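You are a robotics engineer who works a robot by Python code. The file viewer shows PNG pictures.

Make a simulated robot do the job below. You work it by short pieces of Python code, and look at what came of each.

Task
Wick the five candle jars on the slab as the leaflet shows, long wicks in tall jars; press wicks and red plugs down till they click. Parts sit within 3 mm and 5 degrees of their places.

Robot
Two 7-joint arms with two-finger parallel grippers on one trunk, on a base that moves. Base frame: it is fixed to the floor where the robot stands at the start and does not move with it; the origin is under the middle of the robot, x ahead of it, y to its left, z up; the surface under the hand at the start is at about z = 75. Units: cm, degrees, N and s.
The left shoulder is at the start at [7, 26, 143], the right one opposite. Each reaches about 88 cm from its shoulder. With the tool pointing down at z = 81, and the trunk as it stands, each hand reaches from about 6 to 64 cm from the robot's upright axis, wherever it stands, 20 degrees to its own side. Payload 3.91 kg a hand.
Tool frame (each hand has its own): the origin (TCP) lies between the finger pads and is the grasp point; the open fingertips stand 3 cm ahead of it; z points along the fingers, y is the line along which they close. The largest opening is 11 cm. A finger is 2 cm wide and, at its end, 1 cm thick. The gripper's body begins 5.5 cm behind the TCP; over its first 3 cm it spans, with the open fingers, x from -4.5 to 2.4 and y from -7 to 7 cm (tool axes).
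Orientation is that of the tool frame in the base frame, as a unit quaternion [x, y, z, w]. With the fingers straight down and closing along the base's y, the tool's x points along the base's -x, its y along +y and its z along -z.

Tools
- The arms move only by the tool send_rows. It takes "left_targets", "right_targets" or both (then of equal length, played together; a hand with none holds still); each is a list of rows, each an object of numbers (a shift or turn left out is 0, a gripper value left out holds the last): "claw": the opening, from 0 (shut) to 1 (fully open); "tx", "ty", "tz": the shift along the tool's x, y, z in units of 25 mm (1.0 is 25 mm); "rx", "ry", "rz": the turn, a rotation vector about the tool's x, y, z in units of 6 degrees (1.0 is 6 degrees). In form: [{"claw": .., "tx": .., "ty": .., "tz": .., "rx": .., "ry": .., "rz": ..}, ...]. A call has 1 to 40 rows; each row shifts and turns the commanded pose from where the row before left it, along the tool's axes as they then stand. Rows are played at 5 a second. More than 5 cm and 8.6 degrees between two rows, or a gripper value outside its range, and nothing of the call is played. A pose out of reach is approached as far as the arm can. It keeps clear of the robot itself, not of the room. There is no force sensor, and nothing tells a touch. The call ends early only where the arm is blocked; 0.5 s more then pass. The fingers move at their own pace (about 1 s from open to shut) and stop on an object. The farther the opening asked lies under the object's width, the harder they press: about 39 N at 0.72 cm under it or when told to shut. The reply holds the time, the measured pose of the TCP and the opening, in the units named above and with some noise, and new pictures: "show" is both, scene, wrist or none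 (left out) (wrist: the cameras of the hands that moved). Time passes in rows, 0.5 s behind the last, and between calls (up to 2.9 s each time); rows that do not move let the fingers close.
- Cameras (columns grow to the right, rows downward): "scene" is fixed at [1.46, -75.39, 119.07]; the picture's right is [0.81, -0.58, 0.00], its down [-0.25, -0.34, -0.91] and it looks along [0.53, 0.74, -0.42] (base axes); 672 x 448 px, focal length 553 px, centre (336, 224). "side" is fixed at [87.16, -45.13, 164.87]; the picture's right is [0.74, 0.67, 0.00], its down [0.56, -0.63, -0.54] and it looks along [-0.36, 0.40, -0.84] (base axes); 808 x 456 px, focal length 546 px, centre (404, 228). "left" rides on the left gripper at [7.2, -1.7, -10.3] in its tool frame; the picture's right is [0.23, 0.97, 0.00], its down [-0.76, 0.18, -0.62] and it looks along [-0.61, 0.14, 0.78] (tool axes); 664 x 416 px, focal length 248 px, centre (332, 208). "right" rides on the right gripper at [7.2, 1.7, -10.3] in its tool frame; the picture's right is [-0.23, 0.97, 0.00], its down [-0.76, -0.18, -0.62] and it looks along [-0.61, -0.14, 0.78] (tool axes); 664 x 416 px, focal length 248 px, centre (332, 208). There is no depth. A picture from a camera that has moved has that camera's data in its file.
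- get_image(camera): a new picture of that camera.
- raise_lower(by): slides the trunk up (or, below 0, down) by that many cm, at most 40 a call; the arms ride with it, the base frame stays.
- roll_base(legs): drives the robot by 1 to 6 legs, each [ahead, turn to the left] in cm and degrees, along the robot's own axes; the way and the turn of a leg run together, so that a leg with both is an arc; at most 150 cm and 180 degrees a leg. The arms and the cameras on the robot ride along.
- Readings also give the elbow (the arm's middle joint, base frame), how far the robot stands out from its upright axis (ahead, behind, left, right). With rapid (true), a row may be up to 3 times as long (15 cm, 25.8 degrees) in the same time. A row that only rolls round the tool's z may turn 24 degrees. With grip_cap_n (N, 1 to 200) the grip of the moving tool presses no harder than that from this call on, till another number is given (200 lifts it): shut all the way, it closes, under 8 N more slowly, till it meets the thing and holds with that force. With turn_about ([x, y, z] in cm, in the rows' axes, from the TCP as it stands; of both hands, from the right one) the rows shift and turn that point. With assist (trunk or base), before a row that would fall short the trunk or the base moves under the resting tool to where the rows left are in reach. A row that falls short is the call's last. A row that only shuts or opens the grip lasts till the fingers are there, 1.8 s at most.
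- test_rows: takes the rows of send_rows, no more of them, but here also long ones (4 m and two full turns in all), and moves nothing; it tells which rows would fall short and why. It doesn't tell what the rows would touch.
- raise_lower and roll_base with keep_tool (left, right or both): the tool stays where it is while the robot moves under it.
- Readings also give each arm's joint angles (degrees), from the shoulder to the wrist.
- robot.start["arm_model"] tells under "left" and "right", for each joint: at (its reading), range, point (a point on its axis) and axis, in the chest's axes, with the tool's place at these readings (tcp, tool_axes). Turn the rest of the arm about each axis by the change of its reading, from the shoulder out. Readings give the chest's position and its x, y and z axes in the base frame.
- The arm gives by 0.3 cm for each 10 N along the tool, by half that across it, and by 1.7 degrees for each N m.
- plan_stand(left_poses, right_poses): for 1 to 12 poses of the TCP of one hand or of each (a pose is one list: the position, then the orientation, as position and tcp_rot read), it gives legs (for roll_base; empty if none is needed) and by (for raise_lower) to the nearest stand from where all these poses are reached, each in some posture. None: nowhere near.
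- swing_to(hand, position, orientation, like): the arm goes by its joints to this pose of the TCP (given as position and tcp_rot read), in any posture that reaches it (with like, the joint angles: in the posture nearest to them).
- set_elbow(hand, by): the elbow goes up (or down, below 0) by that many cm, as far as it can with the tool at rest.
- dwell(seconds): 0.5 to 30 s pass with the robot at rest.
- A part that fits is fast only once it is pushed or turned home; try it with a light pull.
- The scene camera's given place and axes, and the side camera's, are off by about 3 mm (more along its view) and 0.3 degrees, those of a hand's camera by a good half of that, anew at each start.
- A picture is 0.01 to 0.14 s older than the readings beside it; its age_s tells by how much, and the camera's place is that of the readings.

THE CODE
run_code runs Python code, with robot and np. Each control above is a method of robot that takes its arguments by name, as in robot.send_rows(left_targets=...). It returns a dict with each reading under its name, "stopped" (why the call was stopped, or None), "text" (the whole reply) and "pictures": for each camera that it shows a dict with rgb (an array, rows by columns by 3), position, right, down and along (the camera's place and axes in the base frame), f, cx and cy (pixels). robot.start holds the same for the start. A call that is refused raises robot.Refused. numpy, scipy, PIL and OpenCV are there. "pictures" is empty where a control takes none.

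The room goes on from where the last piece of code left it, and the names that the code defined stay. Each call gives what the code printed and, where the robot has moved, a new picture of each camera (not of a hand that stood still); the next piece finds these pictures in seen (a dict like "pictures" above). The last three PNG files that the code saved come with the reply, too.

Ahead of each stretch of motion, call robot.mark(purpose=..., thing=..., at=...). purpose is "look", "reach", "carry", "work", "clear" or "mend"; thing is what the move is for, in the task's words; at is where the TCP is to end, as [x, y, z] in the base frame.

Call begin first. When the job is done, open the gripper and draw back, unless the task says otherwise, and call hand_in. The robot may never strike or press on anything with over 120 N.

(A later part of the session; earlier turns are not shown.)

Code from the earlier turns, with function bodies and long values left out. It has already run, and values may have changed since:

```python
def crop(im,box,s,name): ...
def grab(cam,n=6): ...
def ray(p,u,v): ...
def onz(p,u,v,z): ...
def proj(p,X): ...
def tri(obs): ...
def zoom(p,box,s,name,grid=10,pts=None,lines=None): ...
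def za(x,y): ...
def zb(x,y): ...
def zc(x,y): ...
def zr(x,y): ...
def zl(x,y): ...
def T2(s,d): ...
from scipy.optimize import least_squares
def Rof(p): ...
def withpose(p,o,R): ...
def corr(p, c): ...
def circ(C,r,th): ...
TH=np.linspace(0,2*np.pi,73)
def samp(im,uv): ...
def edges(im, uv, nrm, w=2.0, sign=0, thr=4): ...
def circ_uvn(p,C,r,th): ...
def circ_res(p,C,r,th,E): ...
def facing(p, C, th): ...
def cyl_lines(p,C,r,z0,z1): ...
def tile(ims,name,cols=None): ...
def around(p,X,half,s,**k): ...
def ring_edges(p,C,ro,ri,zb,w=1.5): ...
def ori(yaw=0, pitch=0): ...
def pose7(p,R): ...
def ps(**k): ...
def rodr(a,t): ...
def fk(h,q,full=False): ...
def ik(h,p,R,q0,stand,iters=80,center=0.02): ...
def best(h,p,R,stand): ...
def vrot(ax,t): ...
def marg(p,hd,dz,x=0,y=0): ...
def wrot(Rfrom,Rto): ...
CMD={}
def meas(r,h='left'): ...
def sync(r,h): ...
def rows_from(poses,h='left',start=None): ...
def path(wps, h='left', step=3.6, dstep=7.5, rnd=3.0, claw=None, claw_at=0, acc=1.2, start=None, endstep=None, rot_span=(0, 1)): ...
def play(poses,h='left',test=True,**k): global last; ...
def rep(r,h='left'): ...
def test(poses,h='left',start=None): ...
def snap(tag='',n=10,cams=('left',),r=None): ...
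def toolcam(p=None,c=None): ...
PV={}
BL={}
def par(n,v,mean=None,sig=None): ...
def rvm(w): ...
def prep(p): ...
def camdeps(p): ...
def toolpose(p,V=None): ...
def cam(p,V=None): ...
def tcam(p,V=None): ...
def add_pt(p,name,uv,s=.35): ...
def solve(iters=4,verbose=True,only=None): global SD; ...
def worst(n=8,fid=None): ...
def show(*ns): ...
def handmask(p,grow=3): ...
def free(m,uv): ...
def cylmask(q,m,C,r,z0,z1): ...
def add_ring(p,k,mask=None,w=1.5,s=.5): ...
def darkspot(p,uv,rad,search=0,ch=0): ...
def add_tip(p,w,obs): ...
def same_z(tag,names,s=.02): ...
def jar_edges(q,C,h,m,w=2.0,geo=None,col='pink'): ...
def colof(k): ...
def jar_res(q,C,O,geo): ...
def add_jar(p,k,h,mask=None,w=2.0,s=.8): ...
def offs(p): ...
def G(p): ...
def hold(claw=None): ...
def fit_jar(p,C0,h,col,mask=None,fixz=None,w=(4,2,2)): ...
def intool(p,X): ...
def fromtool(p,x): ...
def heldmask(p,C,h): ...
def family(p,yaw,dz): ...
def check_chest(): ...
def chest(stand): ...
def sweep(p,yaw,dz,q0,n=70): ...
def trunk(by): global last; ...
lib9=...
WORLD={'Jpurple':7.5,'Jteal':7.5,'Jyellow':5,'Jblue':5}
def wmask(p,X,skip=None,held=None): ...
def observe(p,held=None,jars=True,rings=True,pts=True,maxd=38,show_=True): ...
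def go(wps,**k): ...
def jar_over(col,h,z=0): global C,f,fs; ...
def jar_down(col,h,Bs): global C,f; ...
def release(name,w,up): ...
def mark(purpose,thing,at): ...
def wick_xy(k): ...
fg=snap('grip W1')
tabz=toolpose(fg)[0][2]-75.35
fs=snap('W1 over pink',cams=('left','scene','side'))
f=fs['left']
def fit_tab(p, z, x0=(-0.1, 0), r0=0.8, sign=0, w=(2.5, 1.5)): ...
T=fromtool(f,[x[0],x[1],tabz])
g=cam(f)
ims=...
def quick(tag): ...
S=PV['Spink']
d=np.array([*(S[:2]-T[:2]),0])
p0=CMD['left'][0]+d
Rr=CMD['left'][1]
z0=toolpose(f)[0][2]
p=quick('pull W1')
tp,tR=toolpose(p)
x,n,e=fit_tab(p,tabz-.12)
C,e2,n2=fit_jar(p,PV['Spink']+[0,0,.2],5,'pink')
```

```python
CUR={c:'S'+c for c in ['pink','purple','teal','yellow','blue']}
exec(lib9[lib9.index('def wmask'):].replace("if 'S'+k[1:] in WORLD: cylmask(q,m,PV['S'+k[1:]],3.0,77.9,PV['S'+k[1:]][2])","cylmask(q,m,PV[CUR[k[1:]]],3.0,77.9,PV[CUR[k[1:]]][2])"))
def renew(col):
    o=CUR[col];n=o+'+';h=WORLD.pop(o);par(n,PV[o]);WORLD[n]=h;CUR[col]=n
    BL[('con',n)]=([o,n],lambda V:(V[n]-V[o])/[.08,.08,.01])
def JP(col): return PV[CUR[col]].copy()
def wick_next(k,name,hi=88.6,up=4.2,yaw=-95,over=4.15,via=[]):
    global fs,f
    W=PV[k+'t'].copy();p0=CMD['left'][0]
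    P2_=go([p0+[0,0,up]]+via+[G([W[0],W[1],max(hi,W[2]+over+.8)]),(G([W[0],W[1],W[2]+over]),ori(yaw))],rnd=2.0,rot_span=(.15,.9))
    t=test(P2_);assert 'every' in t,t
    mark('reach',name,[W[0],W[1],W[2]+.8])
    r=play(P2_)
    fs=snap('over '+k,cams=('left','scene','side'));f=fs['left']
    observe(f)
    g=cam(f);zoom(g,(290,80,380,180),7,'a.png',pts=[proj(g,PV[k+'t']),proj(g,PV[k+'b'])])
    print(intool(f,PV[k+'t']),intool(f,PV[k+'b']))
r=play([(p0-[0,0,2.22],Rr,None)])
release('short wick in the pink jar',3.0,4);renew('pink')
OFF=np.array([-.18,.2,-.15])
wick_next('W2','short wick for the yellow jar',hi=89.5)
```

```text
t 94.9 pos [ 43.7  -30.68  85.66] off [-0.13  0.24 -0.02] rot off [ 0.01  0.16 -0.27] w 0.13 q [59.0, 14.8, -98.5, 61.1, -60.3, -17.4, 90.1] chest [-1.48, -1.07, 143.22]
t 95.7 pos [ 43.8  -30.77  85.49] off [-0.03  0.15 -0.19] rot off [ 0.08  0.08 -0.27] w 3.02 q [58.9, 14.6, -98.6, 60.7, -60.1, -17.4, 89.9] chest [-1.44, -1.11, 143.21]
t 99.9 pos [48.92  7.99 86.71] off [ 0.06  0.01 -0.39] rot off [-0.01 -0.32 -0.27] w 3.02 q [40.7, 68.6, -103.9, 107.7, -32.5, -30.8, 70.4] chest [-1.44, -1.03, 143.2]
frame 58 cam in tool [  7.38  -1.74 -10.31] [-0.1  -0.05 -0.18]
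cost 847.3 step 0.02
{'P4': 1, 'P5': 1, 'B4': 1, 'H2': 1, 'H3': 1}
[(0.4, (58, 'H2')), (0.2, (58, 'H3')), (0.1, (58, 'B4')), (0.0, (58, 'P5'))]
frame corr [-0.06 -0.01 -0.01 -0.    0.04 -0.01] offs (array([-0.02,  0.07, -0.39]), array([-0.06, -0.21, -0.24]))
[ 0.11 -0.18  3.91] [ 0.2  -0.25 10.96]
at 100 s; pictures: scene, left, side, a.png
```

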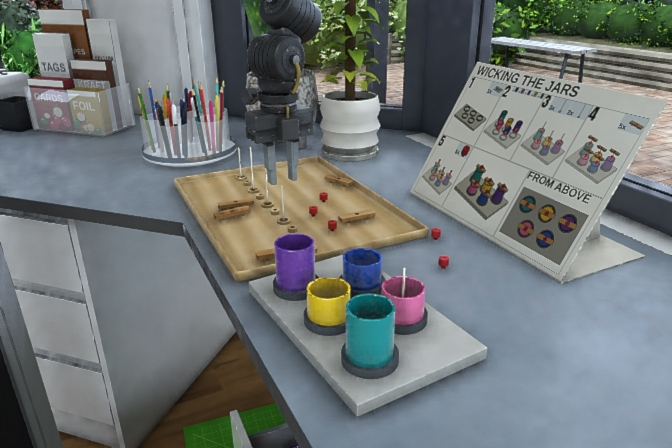

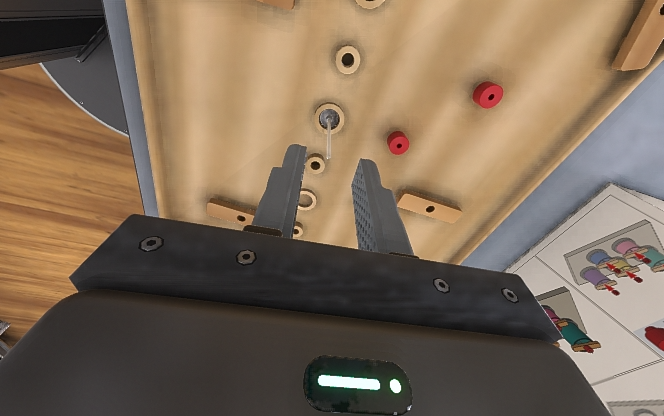

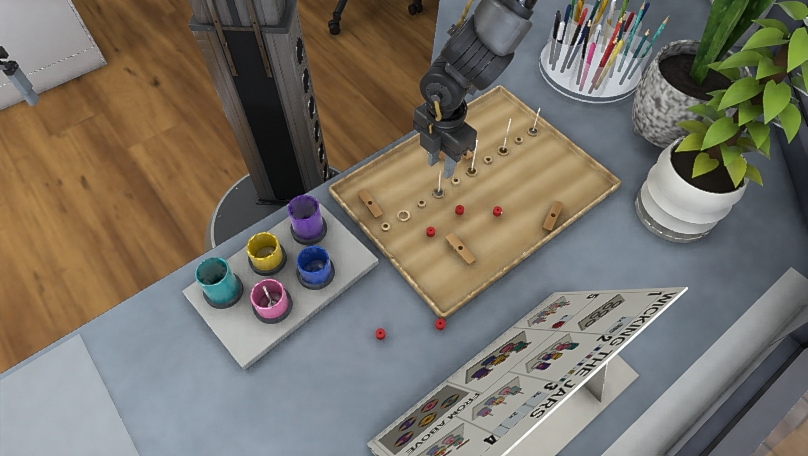

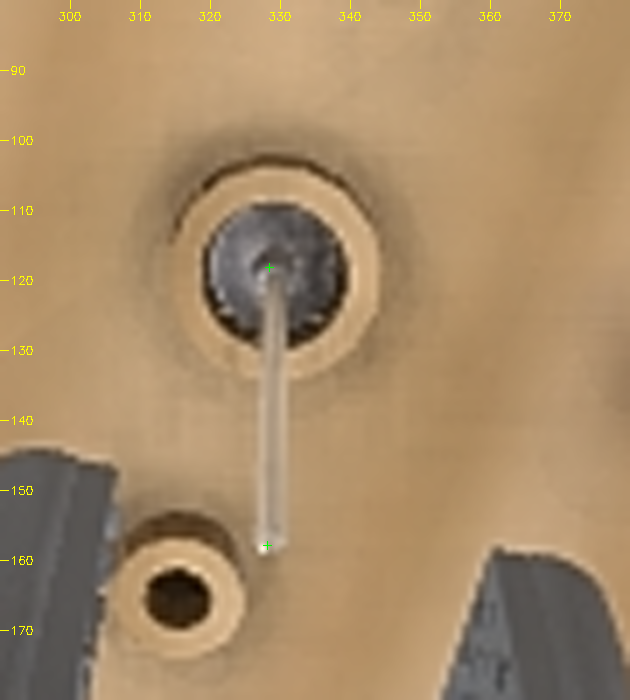

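```python
def wick_take(k,col,name,hi,off2,via=[],yaw=None,grip=2.2,lift=None,stop=2.1):
    global fs,f,fg,tabz,T,OFF
    W=wick_xy(k);zt=82.84 if k in('W1','W2','W5') else 85.34
    tg=G([W[0],W[1],zt-grip+3]);Rr=CMD['left'][1]
    P1_=path([tg],step=2.0)+[(tg,Rr,0)]
    S=JP(col);zs=zt-grip+3+1.89
    def carry():
        return go([tg+[0,0,lift or hi-tg[2]]]+[np.array(v)-off2 for v in via]+[np.array([S[0],S[1],hi])-off2,(np.array([S[0],S[1],zs+stop])-off2,ori(yaw) if yaw is not None else Rr)],rnd=1.6,step=3.4,acc=.9,start=(tg,Rr),rot_span=(.15,.8))
    t=test(P1_+carry());assert 'every' in t,t
    r=play(P1_);assert r['left_gripper_width']<.3
    fg=snap('grip '+k);observe(fg,show_=False);tabz=toolpose(fg)[0][2]-75.35
    print('tabz',tabz,'wick in tool',intool(fg,PV[k+'t']),intool(fg,PV[k+'b']))
    mark('carry',name,[S[0],S[1],zs])
    r=play(carry())
    wick_over(col)
def wick_over(col):
    global fs,f,T
    fs=snap('wick over '+col,cams=('left','scene','side'));f=fs['left'];prep(f)
    tp,tR=toolpose(f)
    observe(f,held=(tp,1.1,tp[2]-tabz,tp[2]))
    x,n,e=fit_tab(f,tabz-.12,w=(3.5,2,1.5));T=fromtool(f,[x[0],x[1],tabz]);print('tab',x,n,e,T,'jar',JP(col),'ring',PV['R'+col])
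    g=cam(f);ims=[zoom(g,(290,90,370,170),7,None,pts=f['E']['tab'])]
    ims+=[around(cam(fs[c]),T+[0,0,3],28,10,lines=[proj(cam(fs[c]),[T,fromtool(f,[x[0],0,3])]),proj(cam(fs[c]),circ(T+[0,0,.1],.8,TH))]) for c in ('scene','side')];tile(ims,'a.png')
add_pt(f,'W2t',(328.8,157.5),.7);add_pt(f,'W2b',(329.3,119.3),.7);solve(2);show('W2t','W2b')
OFF=np.array([-.04,.15,-.3])
wick_take('W2','yellow','short wick for the yellow jar',93.8,np.array([-.12,.2,-.15]))
```

```text
cost 848.0 step 0.02
W2t [48.714, 8.205, 82.784] +- [0.05 0.06 0.09]
W2b [48.708, 8.209, 75.792] +- [0.06 0.06 0.12]
t 101.6 pos [48.79  8.18 83.63] off [ 0.04  0.12 -0.31] rot off [-0.01 -0.32 -0.35] w 0.11 q [37.6, 65.4, -104.2, 102.2, -28.3, -29.6, 67.9] chest [-1.43, -1.04, 143.2]
frame 61 cam in tool [  7.28  -1.88 -10.42] [-0.03  0.04 -0.08]
tabz 8.315991721702858 wick in tool [-0.02  0.04  0.88] [-0.02  0.    7.87]
t 106.0 pos [ 35.91 -25.38  87.38] off [ 0.03  0.04 -0.4 ] rot off [ 0.07 -0.25 -0.27] w 0.11 q [60.9, 17.6, -106.8, 86.6, -61.5, -26.0, 112.7] chest [-1.43, -1.07, 143.17]
frame 62 cam in tool [  7.33  -1.82 -10.31] [-0.01 -0.1  -0.06]
cost 902.9 step 0.02
{'Rteal': 5, 'Ryellow': 13, 'Rpurple': 1, 'Rpink': 15, 'Rblue': 16, 'Spurple': 31, 'Steal': 4, 'Syellow': 60, 'Sblue': 83, 'Spink+': 78, 'P1': 1}
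[(0.7, (62, 'Rpurple')), (0.6, (62, 'Spurple')), (0.5, (62, 'P1')), (0.5, (62, 'Sblue'))]
frame corr [-0.07  0.1   0.05  0.    0.02  0.  ] offs (array([-0.1 ,  0.2 , -0.35]), array([ 0.08, -0.17, -0.3 ]))
tab [-0.01 -0.01  0.8 ] 29 0.12936643540243614 [ 35.8  -25.23  79.11] jar [ 35.77 -25.23  81.83] ring [ 35.82 -25.27]
at 106 s; pictures: scene, left, side, a.png
```

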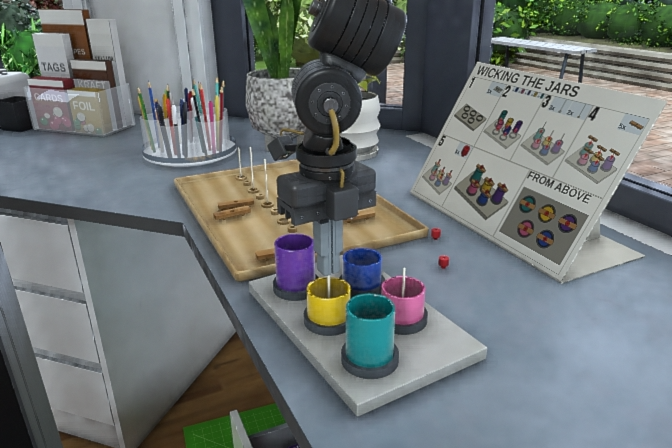

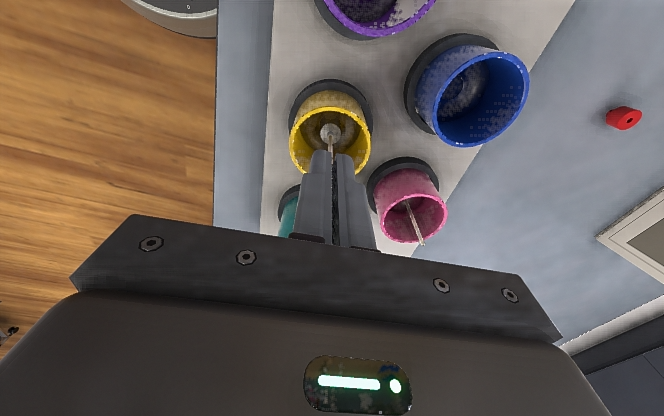

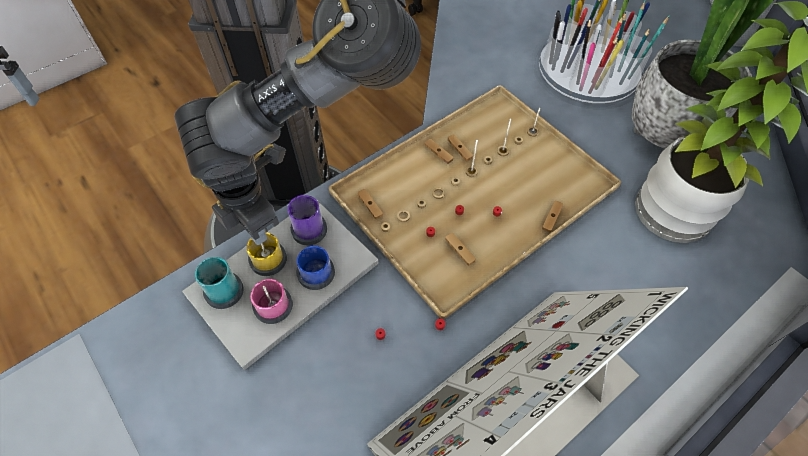

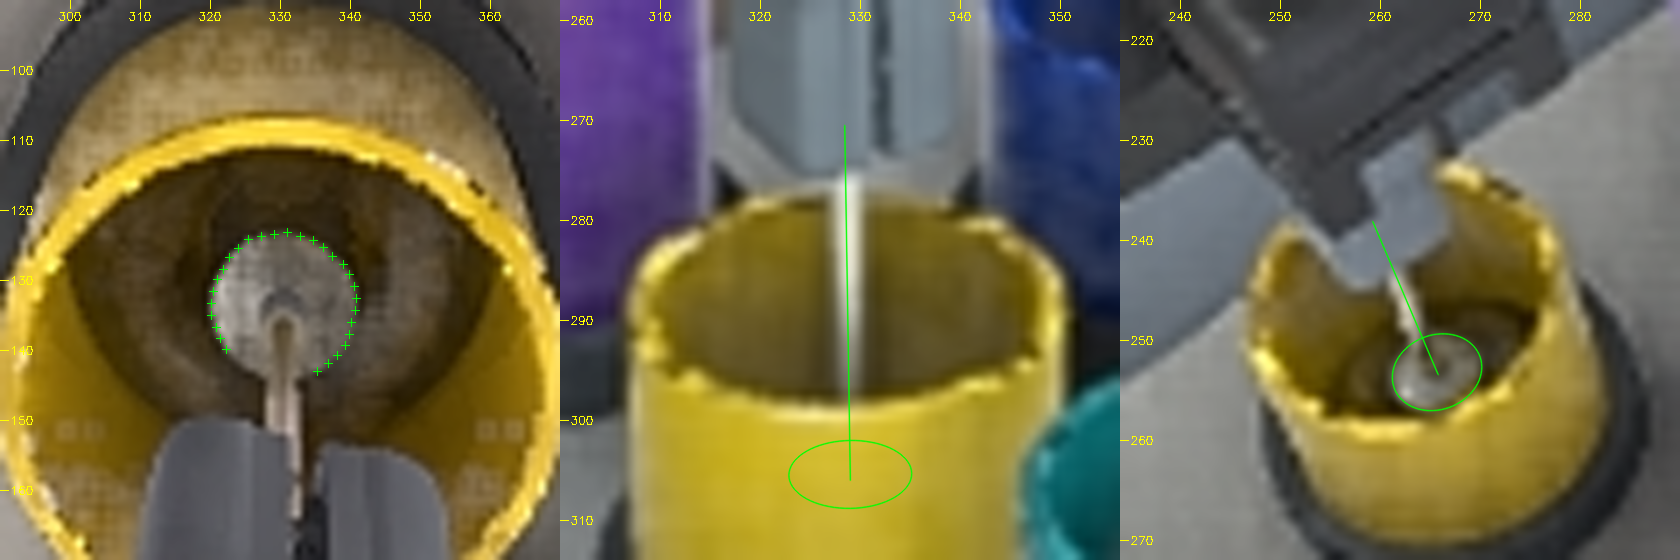

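```python
JHc={'pink':5,'yellow':5,'blue':5,'teal':7.5,'purple':7.5}
def wick_press(col,over=.7):
    global pw,Dw
    S=JP(col);h=JHc[col];d=np.array([*(S[:2]-T[:2]),0]);pw=CMD['left'][0]+d;Rr=CMD['left'][1];Dw=T[2]-77.24
    mark('work','press the wick into the %s jar'%col,[S[0],S[1],77.24+tabz])
    n=int(np.ceil((Dw-.3)/.7))+1
    zs=list((Dw-.3)*(1-np.cos(np.linspace(0,np.pi,n+1)[1:]*.85))/(1-np.cos(np.pi*.85)))+[Dw+.05,Dw+.4,Dw+over]
    r=play([(pw-[0,0,z],Rr,None) for z in zs])
    p=quick('press '+col);tp,tR=toolpose(p);C,e2,n2=fit_jar(p,S,h,col);a=intool(p,C)
    print('tab bottom',tp[2]-tabz,'rim',C,e2,'rim in tool',a,'-> tab under rim',tabz-a[2],'want',h-.4,'offs',offs(p)[0])
    if abs(tabz-a[2]-(h-.39))>.15: print('NOT HOME');return p
    mark('work','light pull on the wick in the %s jar'%col,[S[0],S[1],77.64+tabz])
    r=play([(pw-[0,0,Dw+.1],Rr,None),(pw-[0,0,Dw-.4],Rr,None)])
    p2=quick('pull '+col);tp2,tR=toolpose(p2);C,e2,n2=fit_jar(p2,S+[0,0,.2],h,col)
    print('hand rose',tp2[2]-tp[2],'rim',C,e2,'rim in tool',intool(p2,C),'offs',offs(p2)[0])
    tile([zoom(q,(270,100,390,220),6,None) for q in(p,p2)],'a.png');return tp2[2]-tp[2]
rise=wick_press('yellow')
```

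```text
t 107.6 pos [ 35.84 -25.32  85.49] off [-0.01  0.1   0.28] rot off [ 0.14 -0.49 -0.35] w 0.11 q [59.1, 16.7, -107.4, 82.5, -58.9, -25.7, 109.4] chest [-1.5, -0.95, 143.1]
frame 65 cam in tool [  7.31  -1.6  -10.38] [-0.13  0.02 -0.12]
tab bottom 77.21786432740508 rim [ 35.94 -25.28  81.86] 0.3252206694412673 rim in tool [-0.    0.02  3.68] -> tab under rim 4.637948824635029 want 4.6 offs [0.04 0.13 0.33]
t 108.5 pos [ 35.96 -25.28  86.36] off [0.11 0.14 0.05] rot off [-0.09 -0.24 -0.27] w 0.11 q [59.6, 17.5, -106.8, 84.5, -59.9, -26.0, 110.5] chest [-1.41, -1.1, 143.09]
frame 66 cam in tool [  7.26  -1.77 -10.24] [ 0.05 -0.02 -0.2 ]
hand rose 0.7914495480185195 rim [ 35.91 -25.25  82.68] 0.2229962984993364 rim in tool [ 0.   -0.03  3.64] offs [0.07 0.17 0.02]
at 109 s; pictures: scene, left, side, a.png
```

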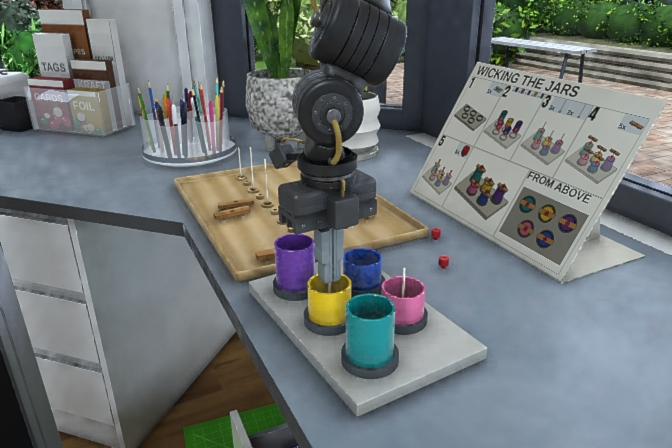

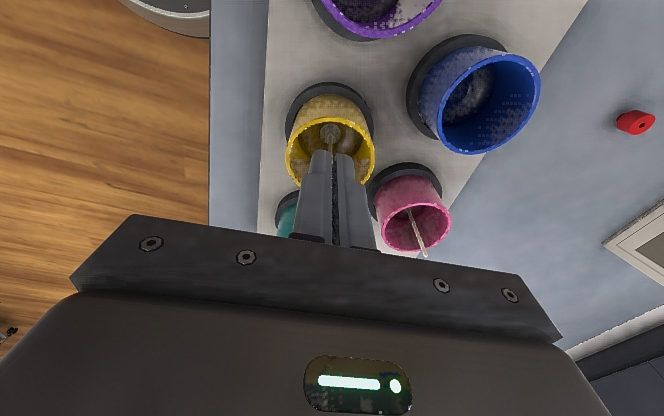

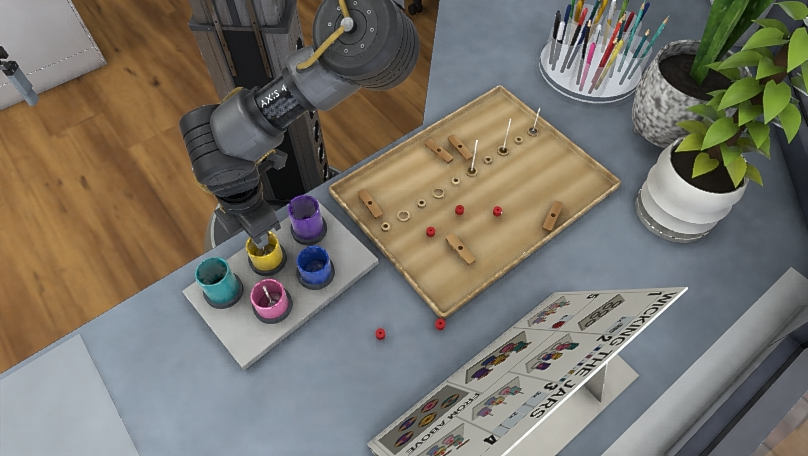

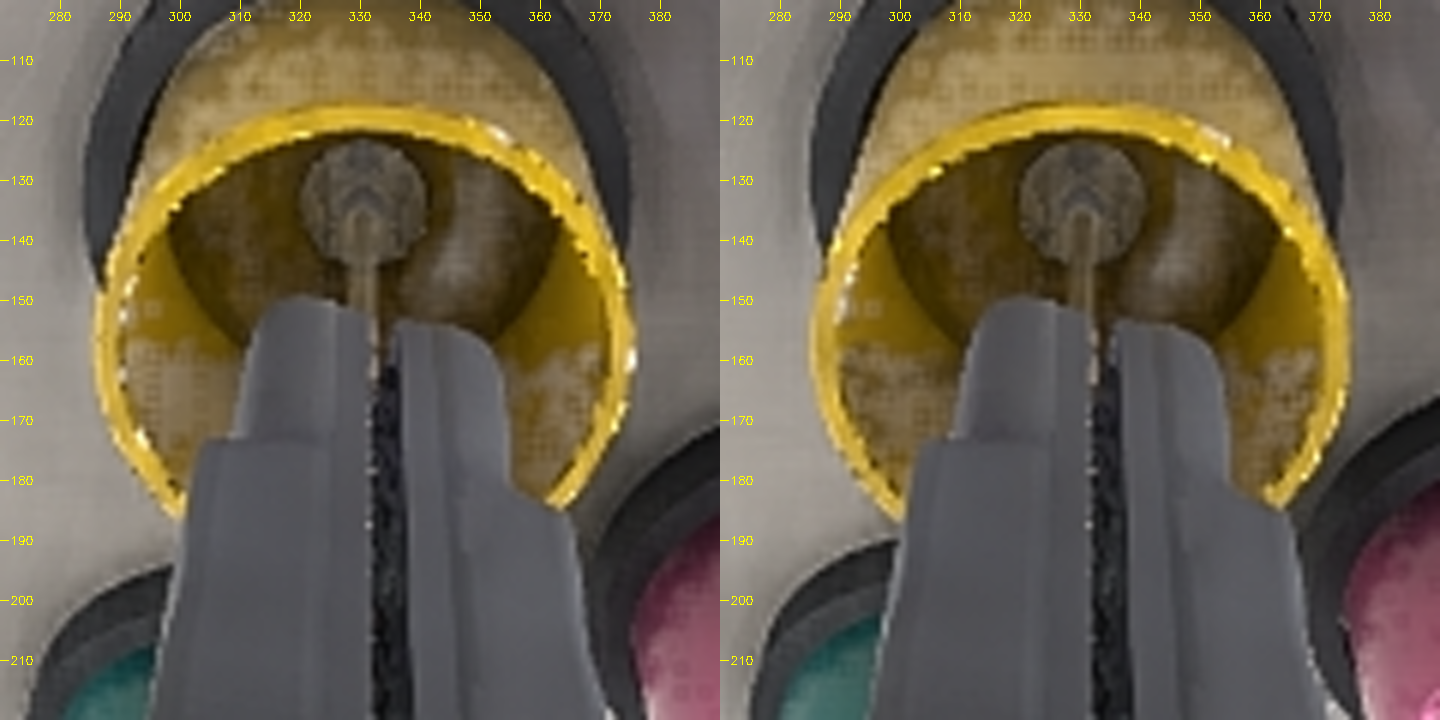

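```python
def wick_leave(col,extra=.15):
    Rr=CMD['left'][1]
    r=play([(pw-[0,0,Dw-.1],Rr,None),(pw-[0,0,Dw+extra],Rr,None)])
    release('wick in the %s jar'%col,3.0,4);renew(col)
wick_leave('yellow')
OFF=np.array([-.05,.12,-.3])
wick_next('W3','long wick for the teal jar',hi=90,up=4.5)
```

```text
t 109.4 pos [ 35.73 -25.26  85.75] off [-0.12  0.16 -0.01] rot off [ 0.07 -0.25 -0.27] w 0.11 q [59.1, 17.1, -107.0, 83.5, -59.3, -26.1, 109.8] chest [-1.38, -1.14, 143.09]
t 110.1 pos [ 35.77 -25.29  85.8 ] off [-0.08  0.13  0.04] rot off [-0.01 -0.32 -0.27] w 3.04 q [59.1, 17.1, -107.0, 83.4, -59.4, -26.1, 109.8] chest [-1.39, -1.12, 143.09]
t 114.5 pos [50.25 17.21 89.49] off [-0.05  0.29 -0.26] rot off [-0.01 -0.32 -0.35] w 3.04 q [42.8, 80.8, -114.3, 110.1, -20.6, -25.2, 59.6] chest [-1.36, -1.06, 143.11]
frame 67 cam in tool [  7.27  -1.75 -10.35] [ 0.    0.02 -0.09]
cost 904.2 step 0.019
{'P5': 1, 'B2': 1, 'B3': 1, 'B5': 1, 'H3': 1, 'H4': 1}
[(0.4, (67, 'P5')), (0.2, (67, 'H3')), (0.2, (67, 'B5')), (0.2, (67, 'H4'))]
frame corr [ 0.05 -0.04  0.   -0.03 -0.03  0.02] offs (array([-0.02,  0.28, -0.24]), array([-0.03, -0.33, -0.32]))
[-0.15 -0.04  4.21] [-0.07 -0.17 13.7 ]
at 115 s; pictures: scene, left, side, a.png
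```

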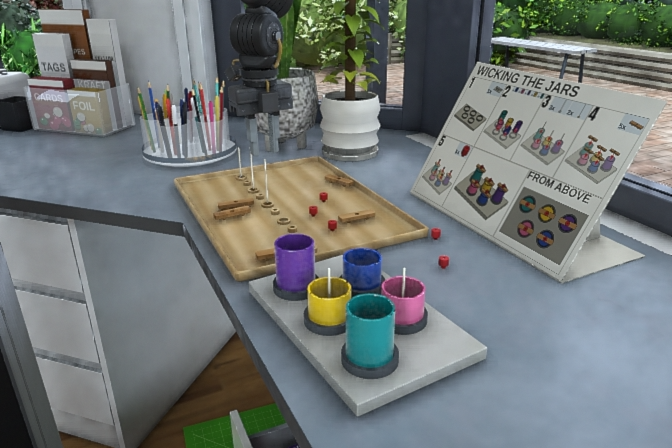

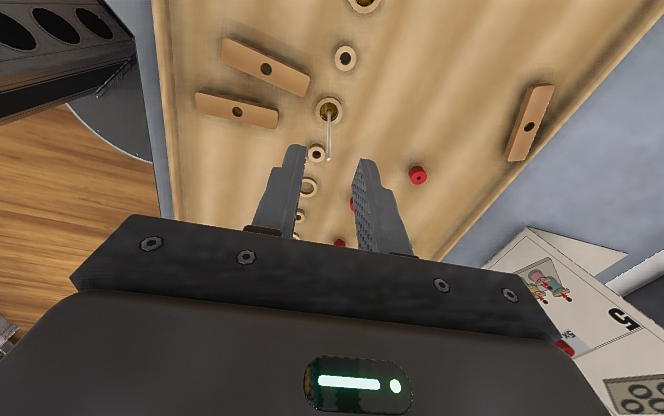

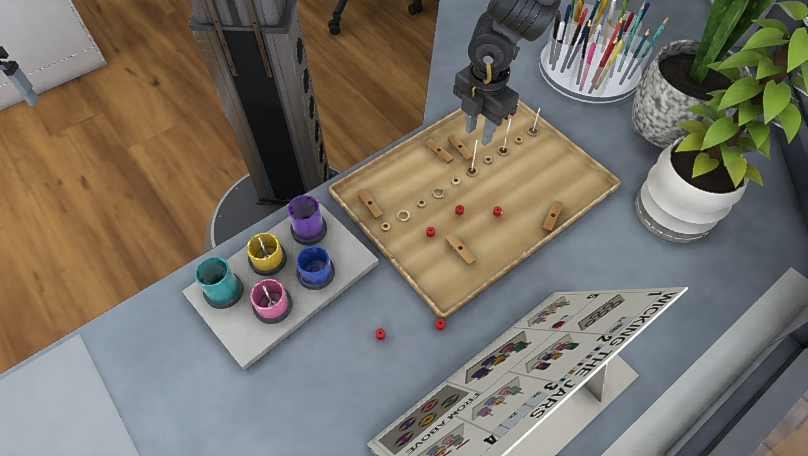

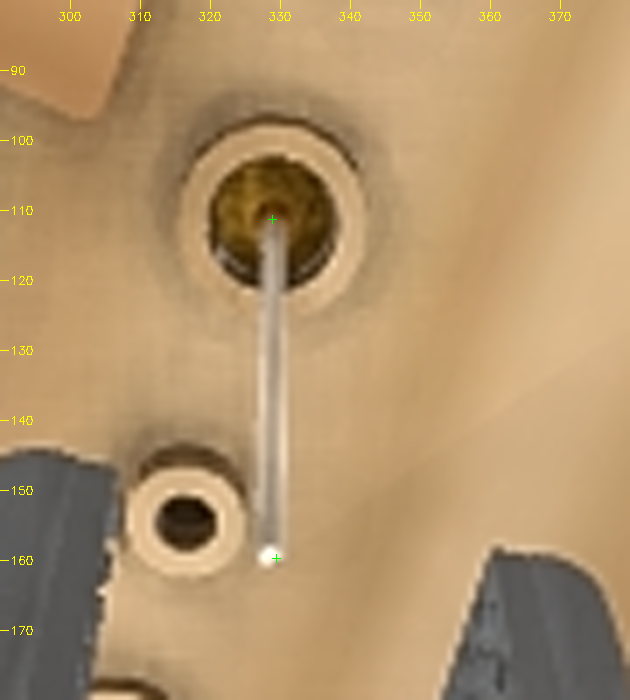

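```python
add_pt(f,'W3t',(328.6,159.5),.5);add_pt(f,'W3b',(329.0,111.8),.7);solve(2);show('W3t','W3b')
OFF=np.array([-.03,.22,-.25])
wick_take('W3','teal','long wick for the teal jar',96.6,np.array([-.12,.25,-.2]),via=[[47,-4,96.6]],lift=4.5,stop=2.8,yaw=-105)
```

```text
cost 904.5 step 0.019
W3t [50.2, 17.057, 85.289] +- [0.04 0.05 0.1 ]
W3b [50.193, 17.107, 75.833] +- [0.06 0.06 0.12]
t 116.2 pos [50.27 16.95 86.12] off [ 0.04  0.1  -0.27] rot off [ 0.14 -0.49 -0.35] w 0.13 q [39.3, 75.8, -114.7, 104.3, -16.5, -24.3, 59.4] chest [-1.37, -1.05, 143.12]
frame 70 cam in tool [  7.34  -1.77 -10.24] [-0.18 -0.14 -0.23]
tabz 10.752005045495778 wick in tool [0.06 0.   0.82] [ 0.1  -0.06 10.27]
t 121.9 pos [ 35.16 -34.56  90.82] off [ 0.09  0.4  -0.21] rot off [-0.16  0.02 -0.11] w 0.13 q [68.1, 6.2, -108.5, 72.0, -62.8, -14.3, 102.2] chest [-1.4, -1.14, 143.08]
frame 71 cam in tool [  7.25  -1.77 -10.33] [ 0.07 -0.04  0.08]
cost 945.5 step 0.018
{'Rteal': 14, 'Ryellow': 11, 'Rpink': 16, 'Steal': 53, 'Spink+': 91, 'Syellow+': 28}
[(0.6, (71, 'Syellow+')), (0.5, (71, 'Spink+')), (0.4, (71, 'Steal')), (0.3, (71, 'Ryellow'))]
frame corr [ 0.05 -0.01  0.02  0.   -0.01  0.02] offs (array([ 0.11,  0.42, -0.18]), array([-0.11,  0.  , -0.16]))
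tab [0.05 0.01 0.8 ] 29 0.15889231311884472 [ 35.2  -34.52  80.1 ] jar [ 34.94 -34.71  84.32] ring [ 34.99 -34.73]
at 122 s; pictures: scene, left, side, a.png
```

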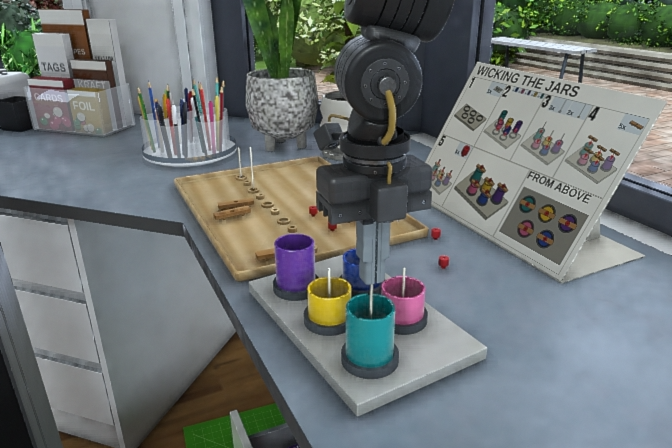

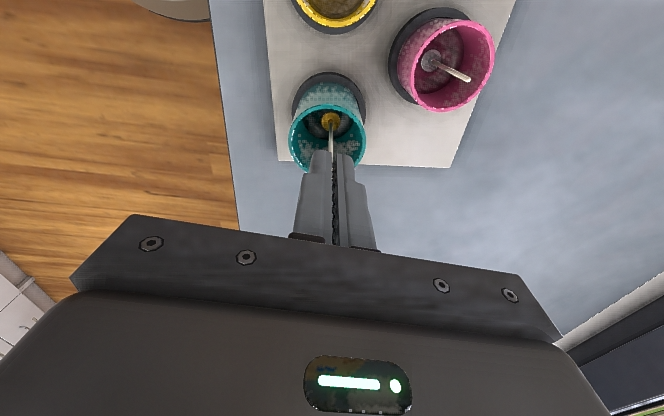

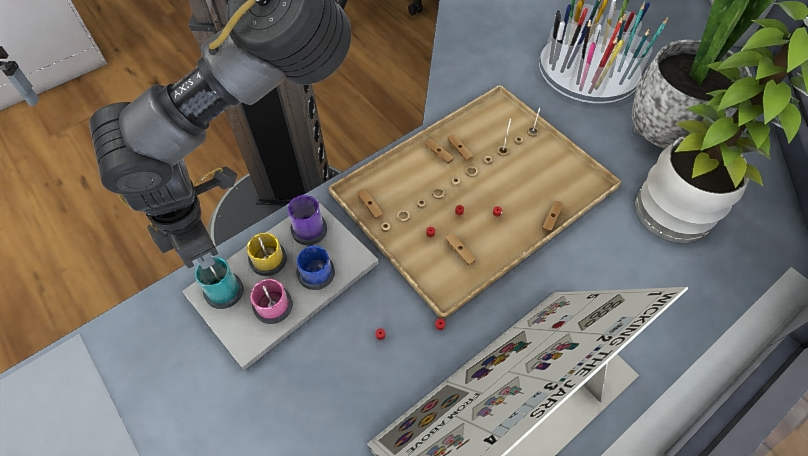

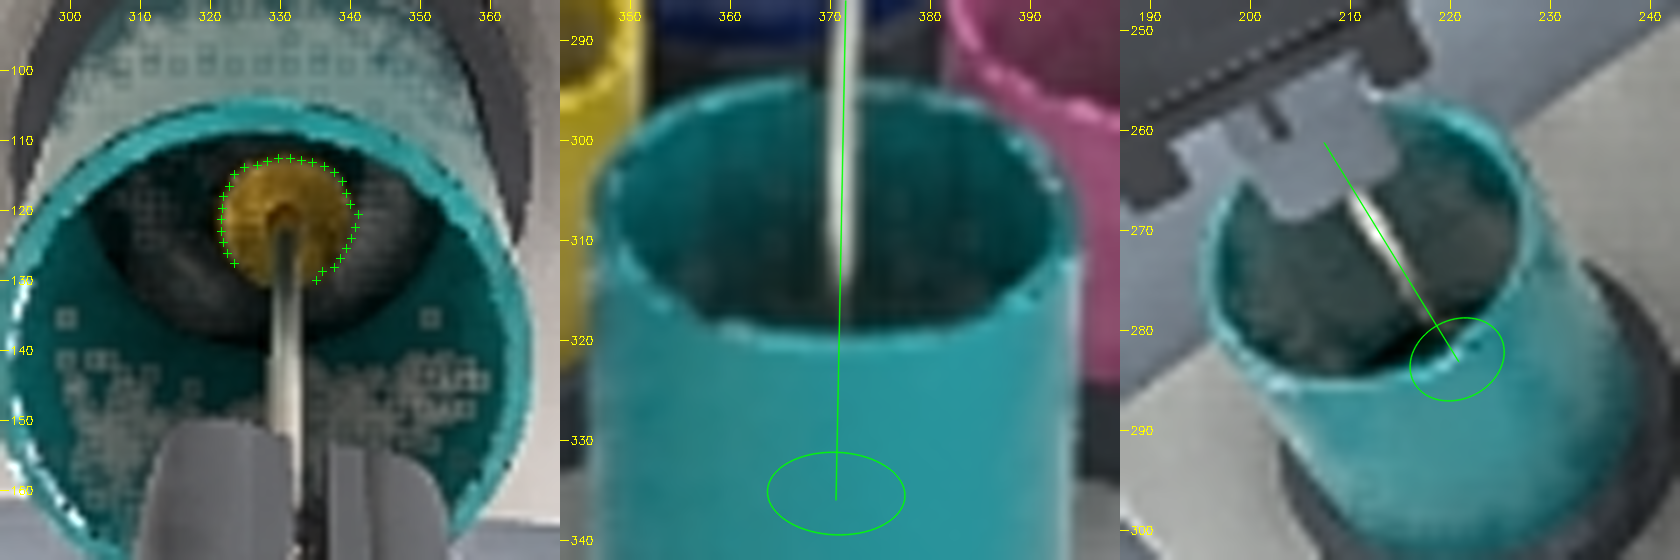

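```python
import inspect
def wick_press(col,over=.7,gain=1.0):
    global pw,Dw
    S=JP(col);h=JHc[col];d=np.array([*(S[:2]-T[:2]),0])*gain;pw=CMD['left'][0]+d;Rr=CMD['left'][1];Dw=T[2]-77.24
    mark('work','press the wick into the %s jar'%col,[S[0],S[1],77.24+tabz])
    n=int(np.ceil((Dw-.3)/.7))+1
    zs=list((Dw-.3)*(1-np.cos(np.linspace(0,np.pi,n+1)[1:]*.85))/(1-np.cos(np.pi*.85)))+[Dw+.05,Dw+.4,Dw+over]
    r=play([(pw-[0,0,z],Rr,None) for z in zs])
    p=quick('press '+col);tp,tR=toolpose(p);C,e2,n2=fit_jar(p,S,h,col);a=intool(p,C)
    print('tab bottom',tp[2]-tabz,'rim',C,e2,'rim in tool',a,'-> tab under rim',tabz-a[2],'want',h-.4,'offs',offs(p)[0])
    if abs(tabz-a[2]-(h-.39))>.15: print('NOT HOME');zoom(p,(270,100,390,220),6,'a.png');return
    mark('work','light pull on the wick in the %s jar'%col,[S[0],S[1],77.64+tabz])
    r=play([(pw-[0,0,Dw+.2],Rr,None),(pw-[0,0,Dw-.25],Rr,None)])
    p2=quick('pull '+col);tp2,tR=toolpose(p2);C,e2,n2=fit_jar(p2,S+[0,0,.2],h,col)
    print('hand rose',tp2[2]-tp[2],'rim',C,e2,'rim in tool',intool(p2,C),'offs',offs(p2)[0])
    tile([zoom(q,(270,100,390,220),6,None) for q in(p,p2)],'a.png');return tp2[2]-tp[2]
rise=wick_press('teal',gain=.8)
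```

```text
t 123.7 pos [ 34.93 -34.88  87.93] off [0.07 0.23 0.46] rot off [ 0.14 -0.18 -0.11] w 0.13 q [65.1, 3.6, -109.8, 64.7, -60.0, -13.5, 98.2] chest [-1.54, -0.97, 143.06]
frame 74 cam in tool [  7.17  -1.71 -10.44] [-0.18 -0.01  0.01]
tab bottom 77.25336842355308 rim [ 34.97 -34.83  84.38] 0.37966780878532763 rim in tool [0.08 0.02 3.62] -> tab under rim 7.130812668729478 want 7.1 offs [0.05 0.2  0.54]
t 124.6 pos [ 34.87 -34.78  88.25] off [ 0.01  0.33 -0.17] rot off [ 0.07 -0.09 -0.11] w 0.13 q [65.3, 4.1, -109.4, 66.0, -60.3, -14.0, 98.7] chest [-1.39, -1.07, 143.2]
frame 75 cam in tool [  7.21  -1.83 -10.34] [-0.07  0.06  0.08]
hand rose 0.2660097771755119 rim [ 34.83 -34.74  84.57] 0.33934347631378203 rim in tool [0.03 0.   3.71] offs [-0.05  0.33 -0.15]
at 125 s; pictures: scene, left, side, a.png
```

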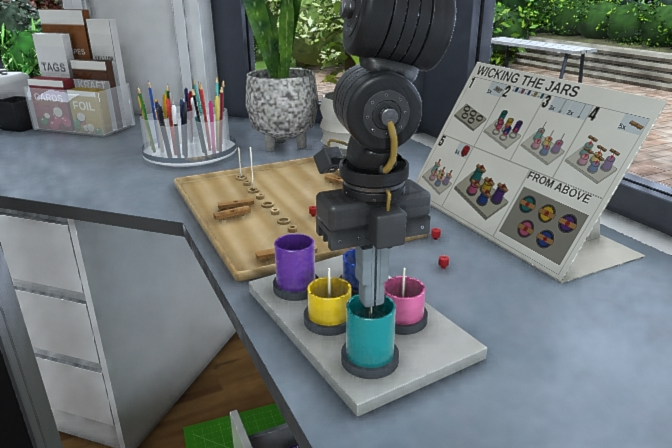

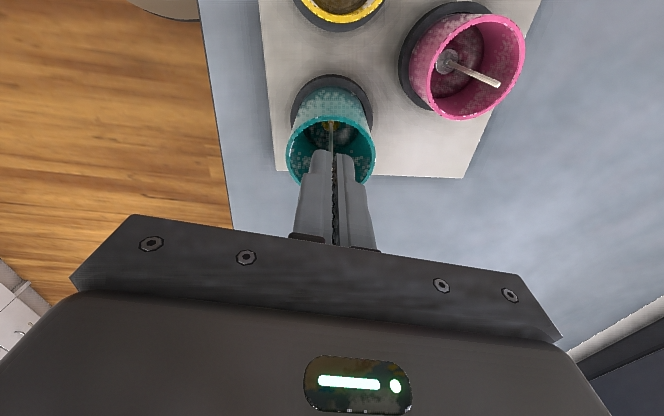

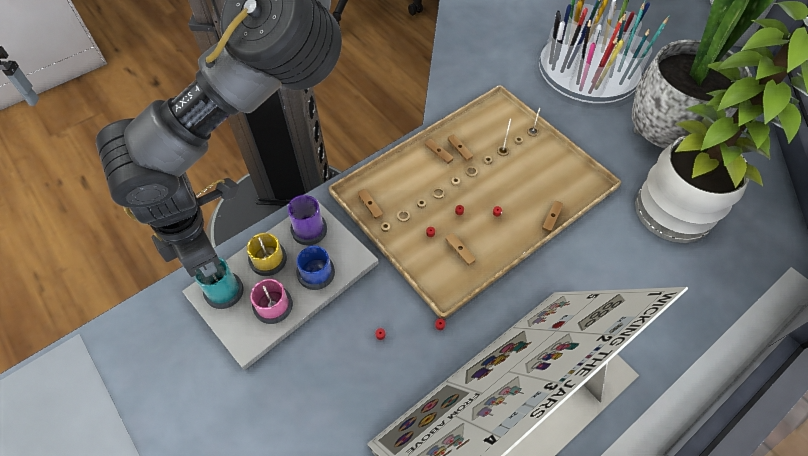

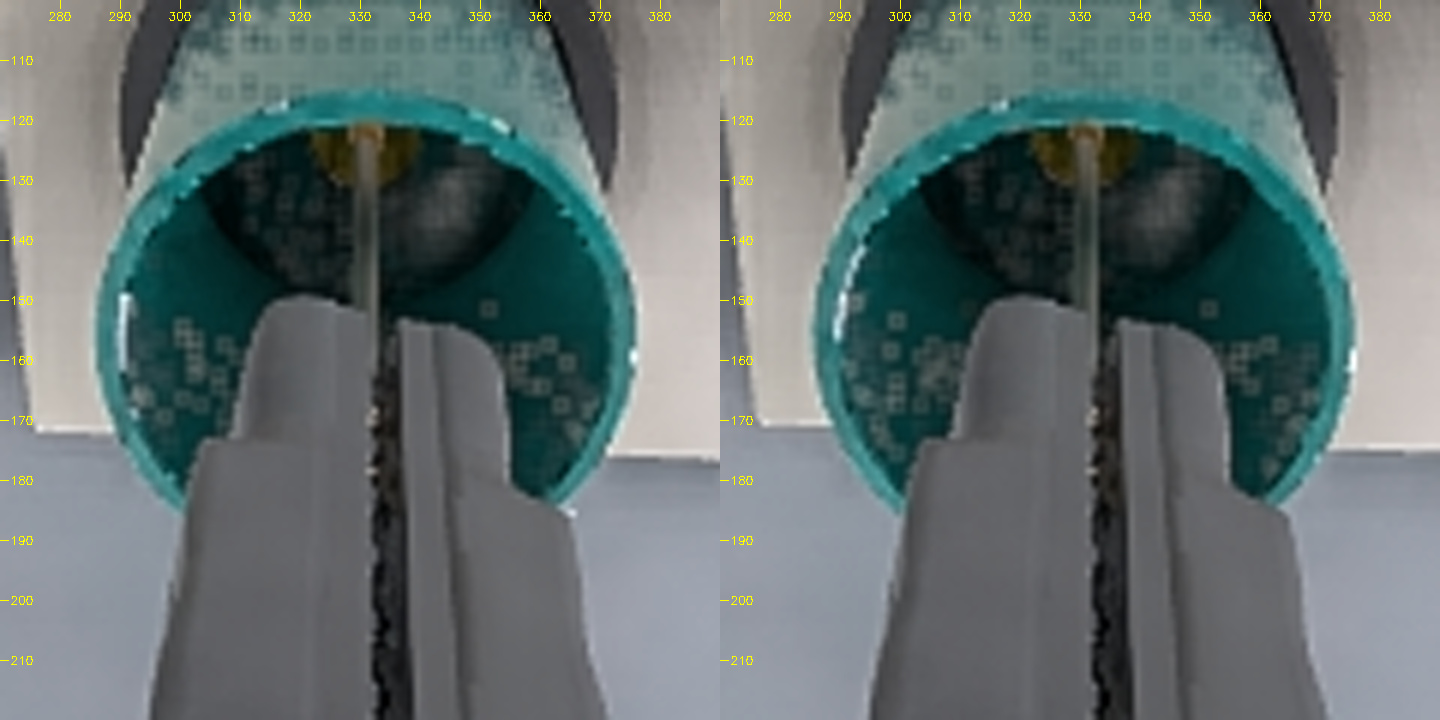

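```python
wick_leave('teal',.1)
OFF=np.array([-.03,.2,-.25])
wick_next('W4','long wick for the purple jar',hi=90.5,up=4.3,yaw=-95)
```

```text
t 125.4 pos [ 34.84 -34.8   88.03] off [-0.02  0.31 -0.04] rot off [ 0.    0.   -0.11] w 0.13 q [65.1, 4.0, -109.4, 65.4, -60.1, -13.9, 98.3] chest [-1.39, -1.07, 143.23]
t 126.1 pos [ 34.83 -34.9   87.84] off [-0.03  0.21 -0.23] rot off [-0.02 -0.16 -0.11] w 3.03 q [65.0, 3.8, -109.5, 65.2, -60.0, -13.9, 98.3] chest [-1.39, -1.08, 143.21]
t 131.8 pos [51.88 25.98 89.47] off [ 0.13  0.21 -0.22] rot off [-0.26 -0.39 -0.11] w 3.03 q [38.3, 86.6, -120.2, 103.5, -8.1, -15.5, 50.4] chest [-1.36, -0.85, 143.09]
frame 76 cam in tool [  7.17  -1.83 -10.33] [ 0.07 -0.19  0.06]
cost 946.3 step 0.019
{'B2': 1, 'B3': 1, 'B5': 1, 'H4': 1, 'H5': 1}
[(0.4, (76, 'H5')), (0.2, (76, 'B5')), (0.1, (76, 'B3')), (0.1, (76, 'B2'))]
frame corr [-0.01 -0.02  0.   -0.01  0.01  0.01] offs (array([ 0.04,  0.18, -0.21]), array([-0.23, -0.32, -0.2 ]))
[ 0.04 -0.09  4.2 ] [ 0.07 -0.1  13.6 ]
at 132 s; pictures: scene, left, side, a.png
```

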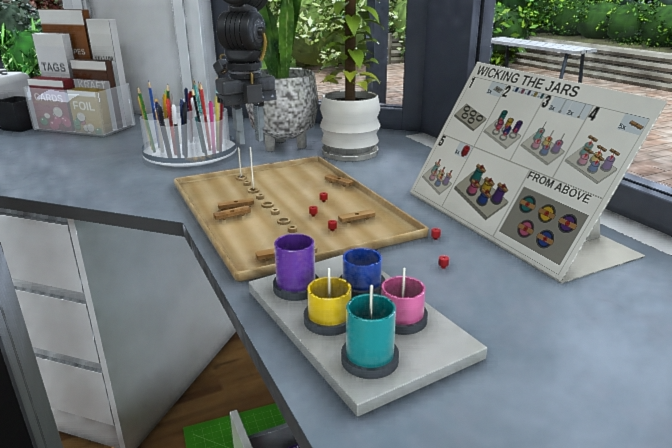

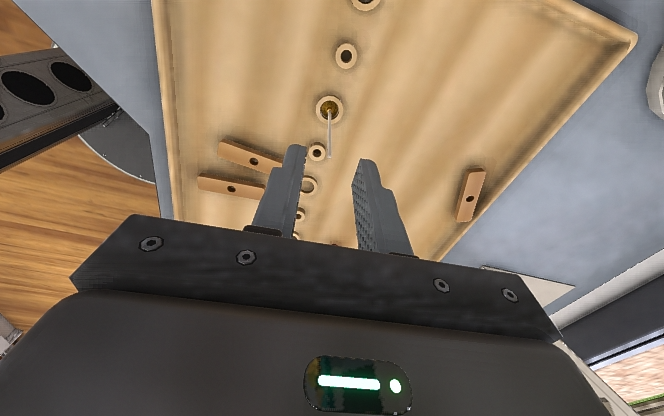

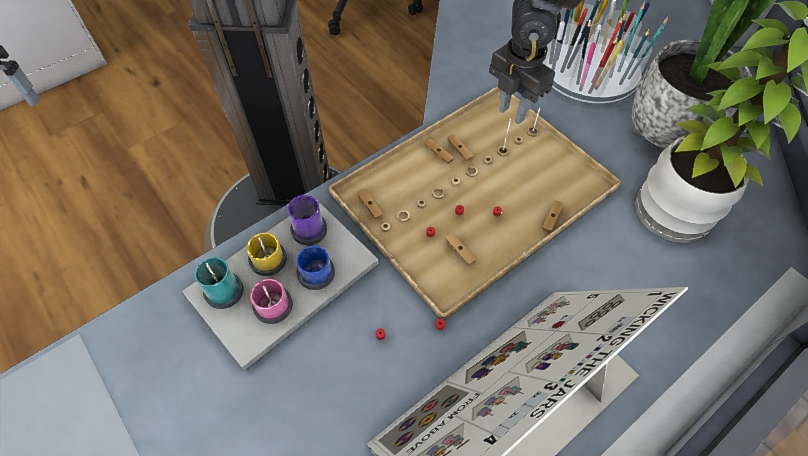

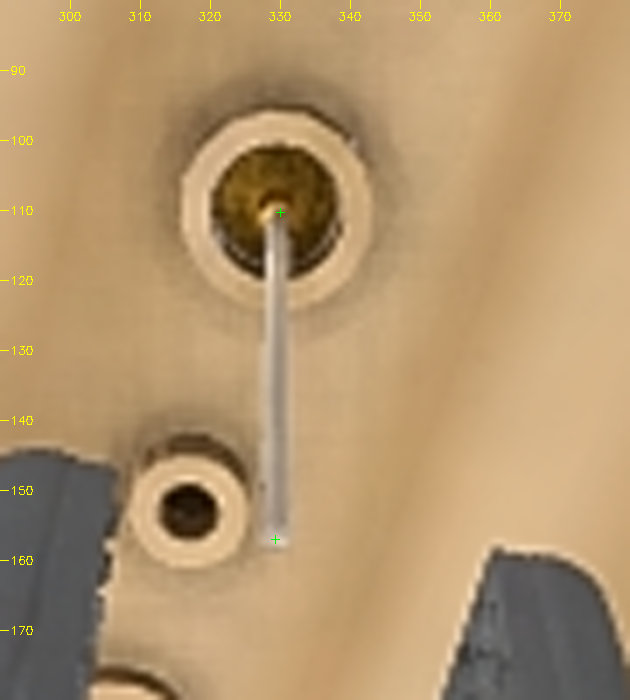

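```python
add_pt(f,'W4t',(329.5,156.7),.5);add_pt(f,'W4b',(329.5,110.3),.7);solve(2);show('W4t','W4b')
OFF=np.array([.04,.08,-.23])
wick_take('W4','purple','long wick for the purple jar',96.4,np.array([-.03,.15,-.25]),via=[[46,-2,96.4]],lift=4.5,stop=2.8,yaw=-105)
```

```text
cost 946.6 step 0.019
W4t [51.726, 25.991, 85.271] +- [0.03 0.04 0.08]
W4b [51.757, 25.967, 75.885] +- [0.05 0.05 0.12]
t 133.4 pos [51.69 25.95 86.12] off [-0.01  0.05 -0.25] rot off [-0.1  -0.4  -0.19] w 0.1 q [34.7, 81.1, -121.1, 97.7, -3.7, -14.5, 51.9] chest [-1.38, -0.86, 143.09]
frame 79 cam in tool [  7.27  -1.65 -10.43] [-0.09 -0.03  0.03]
tabz 10.819668487347599 wick in tool [-0.06  0.03  0.89] [-0.08 -0.   10.27]
t 138.5 pos [ 36.8  -15.72  91.06] off [ 0.17  0.23 -0.02] rot off [-0.09 -0.07  0.05] w 0.1 q [63.0, 29.9, -111.2, 108.9, -62.5, -32.9, 111.7] chest [-1.42, -1.03, 143.12]
frame 80 cam in tool [  7.28  -1.71 -10.15] [-0.    0.08  0.15]
cost 975.9 step 0.02
{'Rpurple': 13, 'Rpink': 4, 'Rblue': 17, 'Spurple': 55, 'Sblue': 86, 'Spink+': 24, 'P1': 1}
[(0.5, (80, 'Sblue')), (0.4, (80, 'Spurple')), (0.3, (80, 'Rpink')), (0.3, (80, 'Rpurple'))]
frame corr [ 0.01  0.02 -0.04  0.07  0.05  0.05] offs (array([ 0.19,  0.28, -0.14]), array([-0.  , -0.09,  0.04]))
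tab [-0.15 -0.02  0.78] 29 0.13886379241441238 [ 36.78 -15.81  80.12] jar [ 36.6  -15.8   84.36] ring [ 36.63 -15.81]
at 139 s; pictures: scene, left, side, a.png
```

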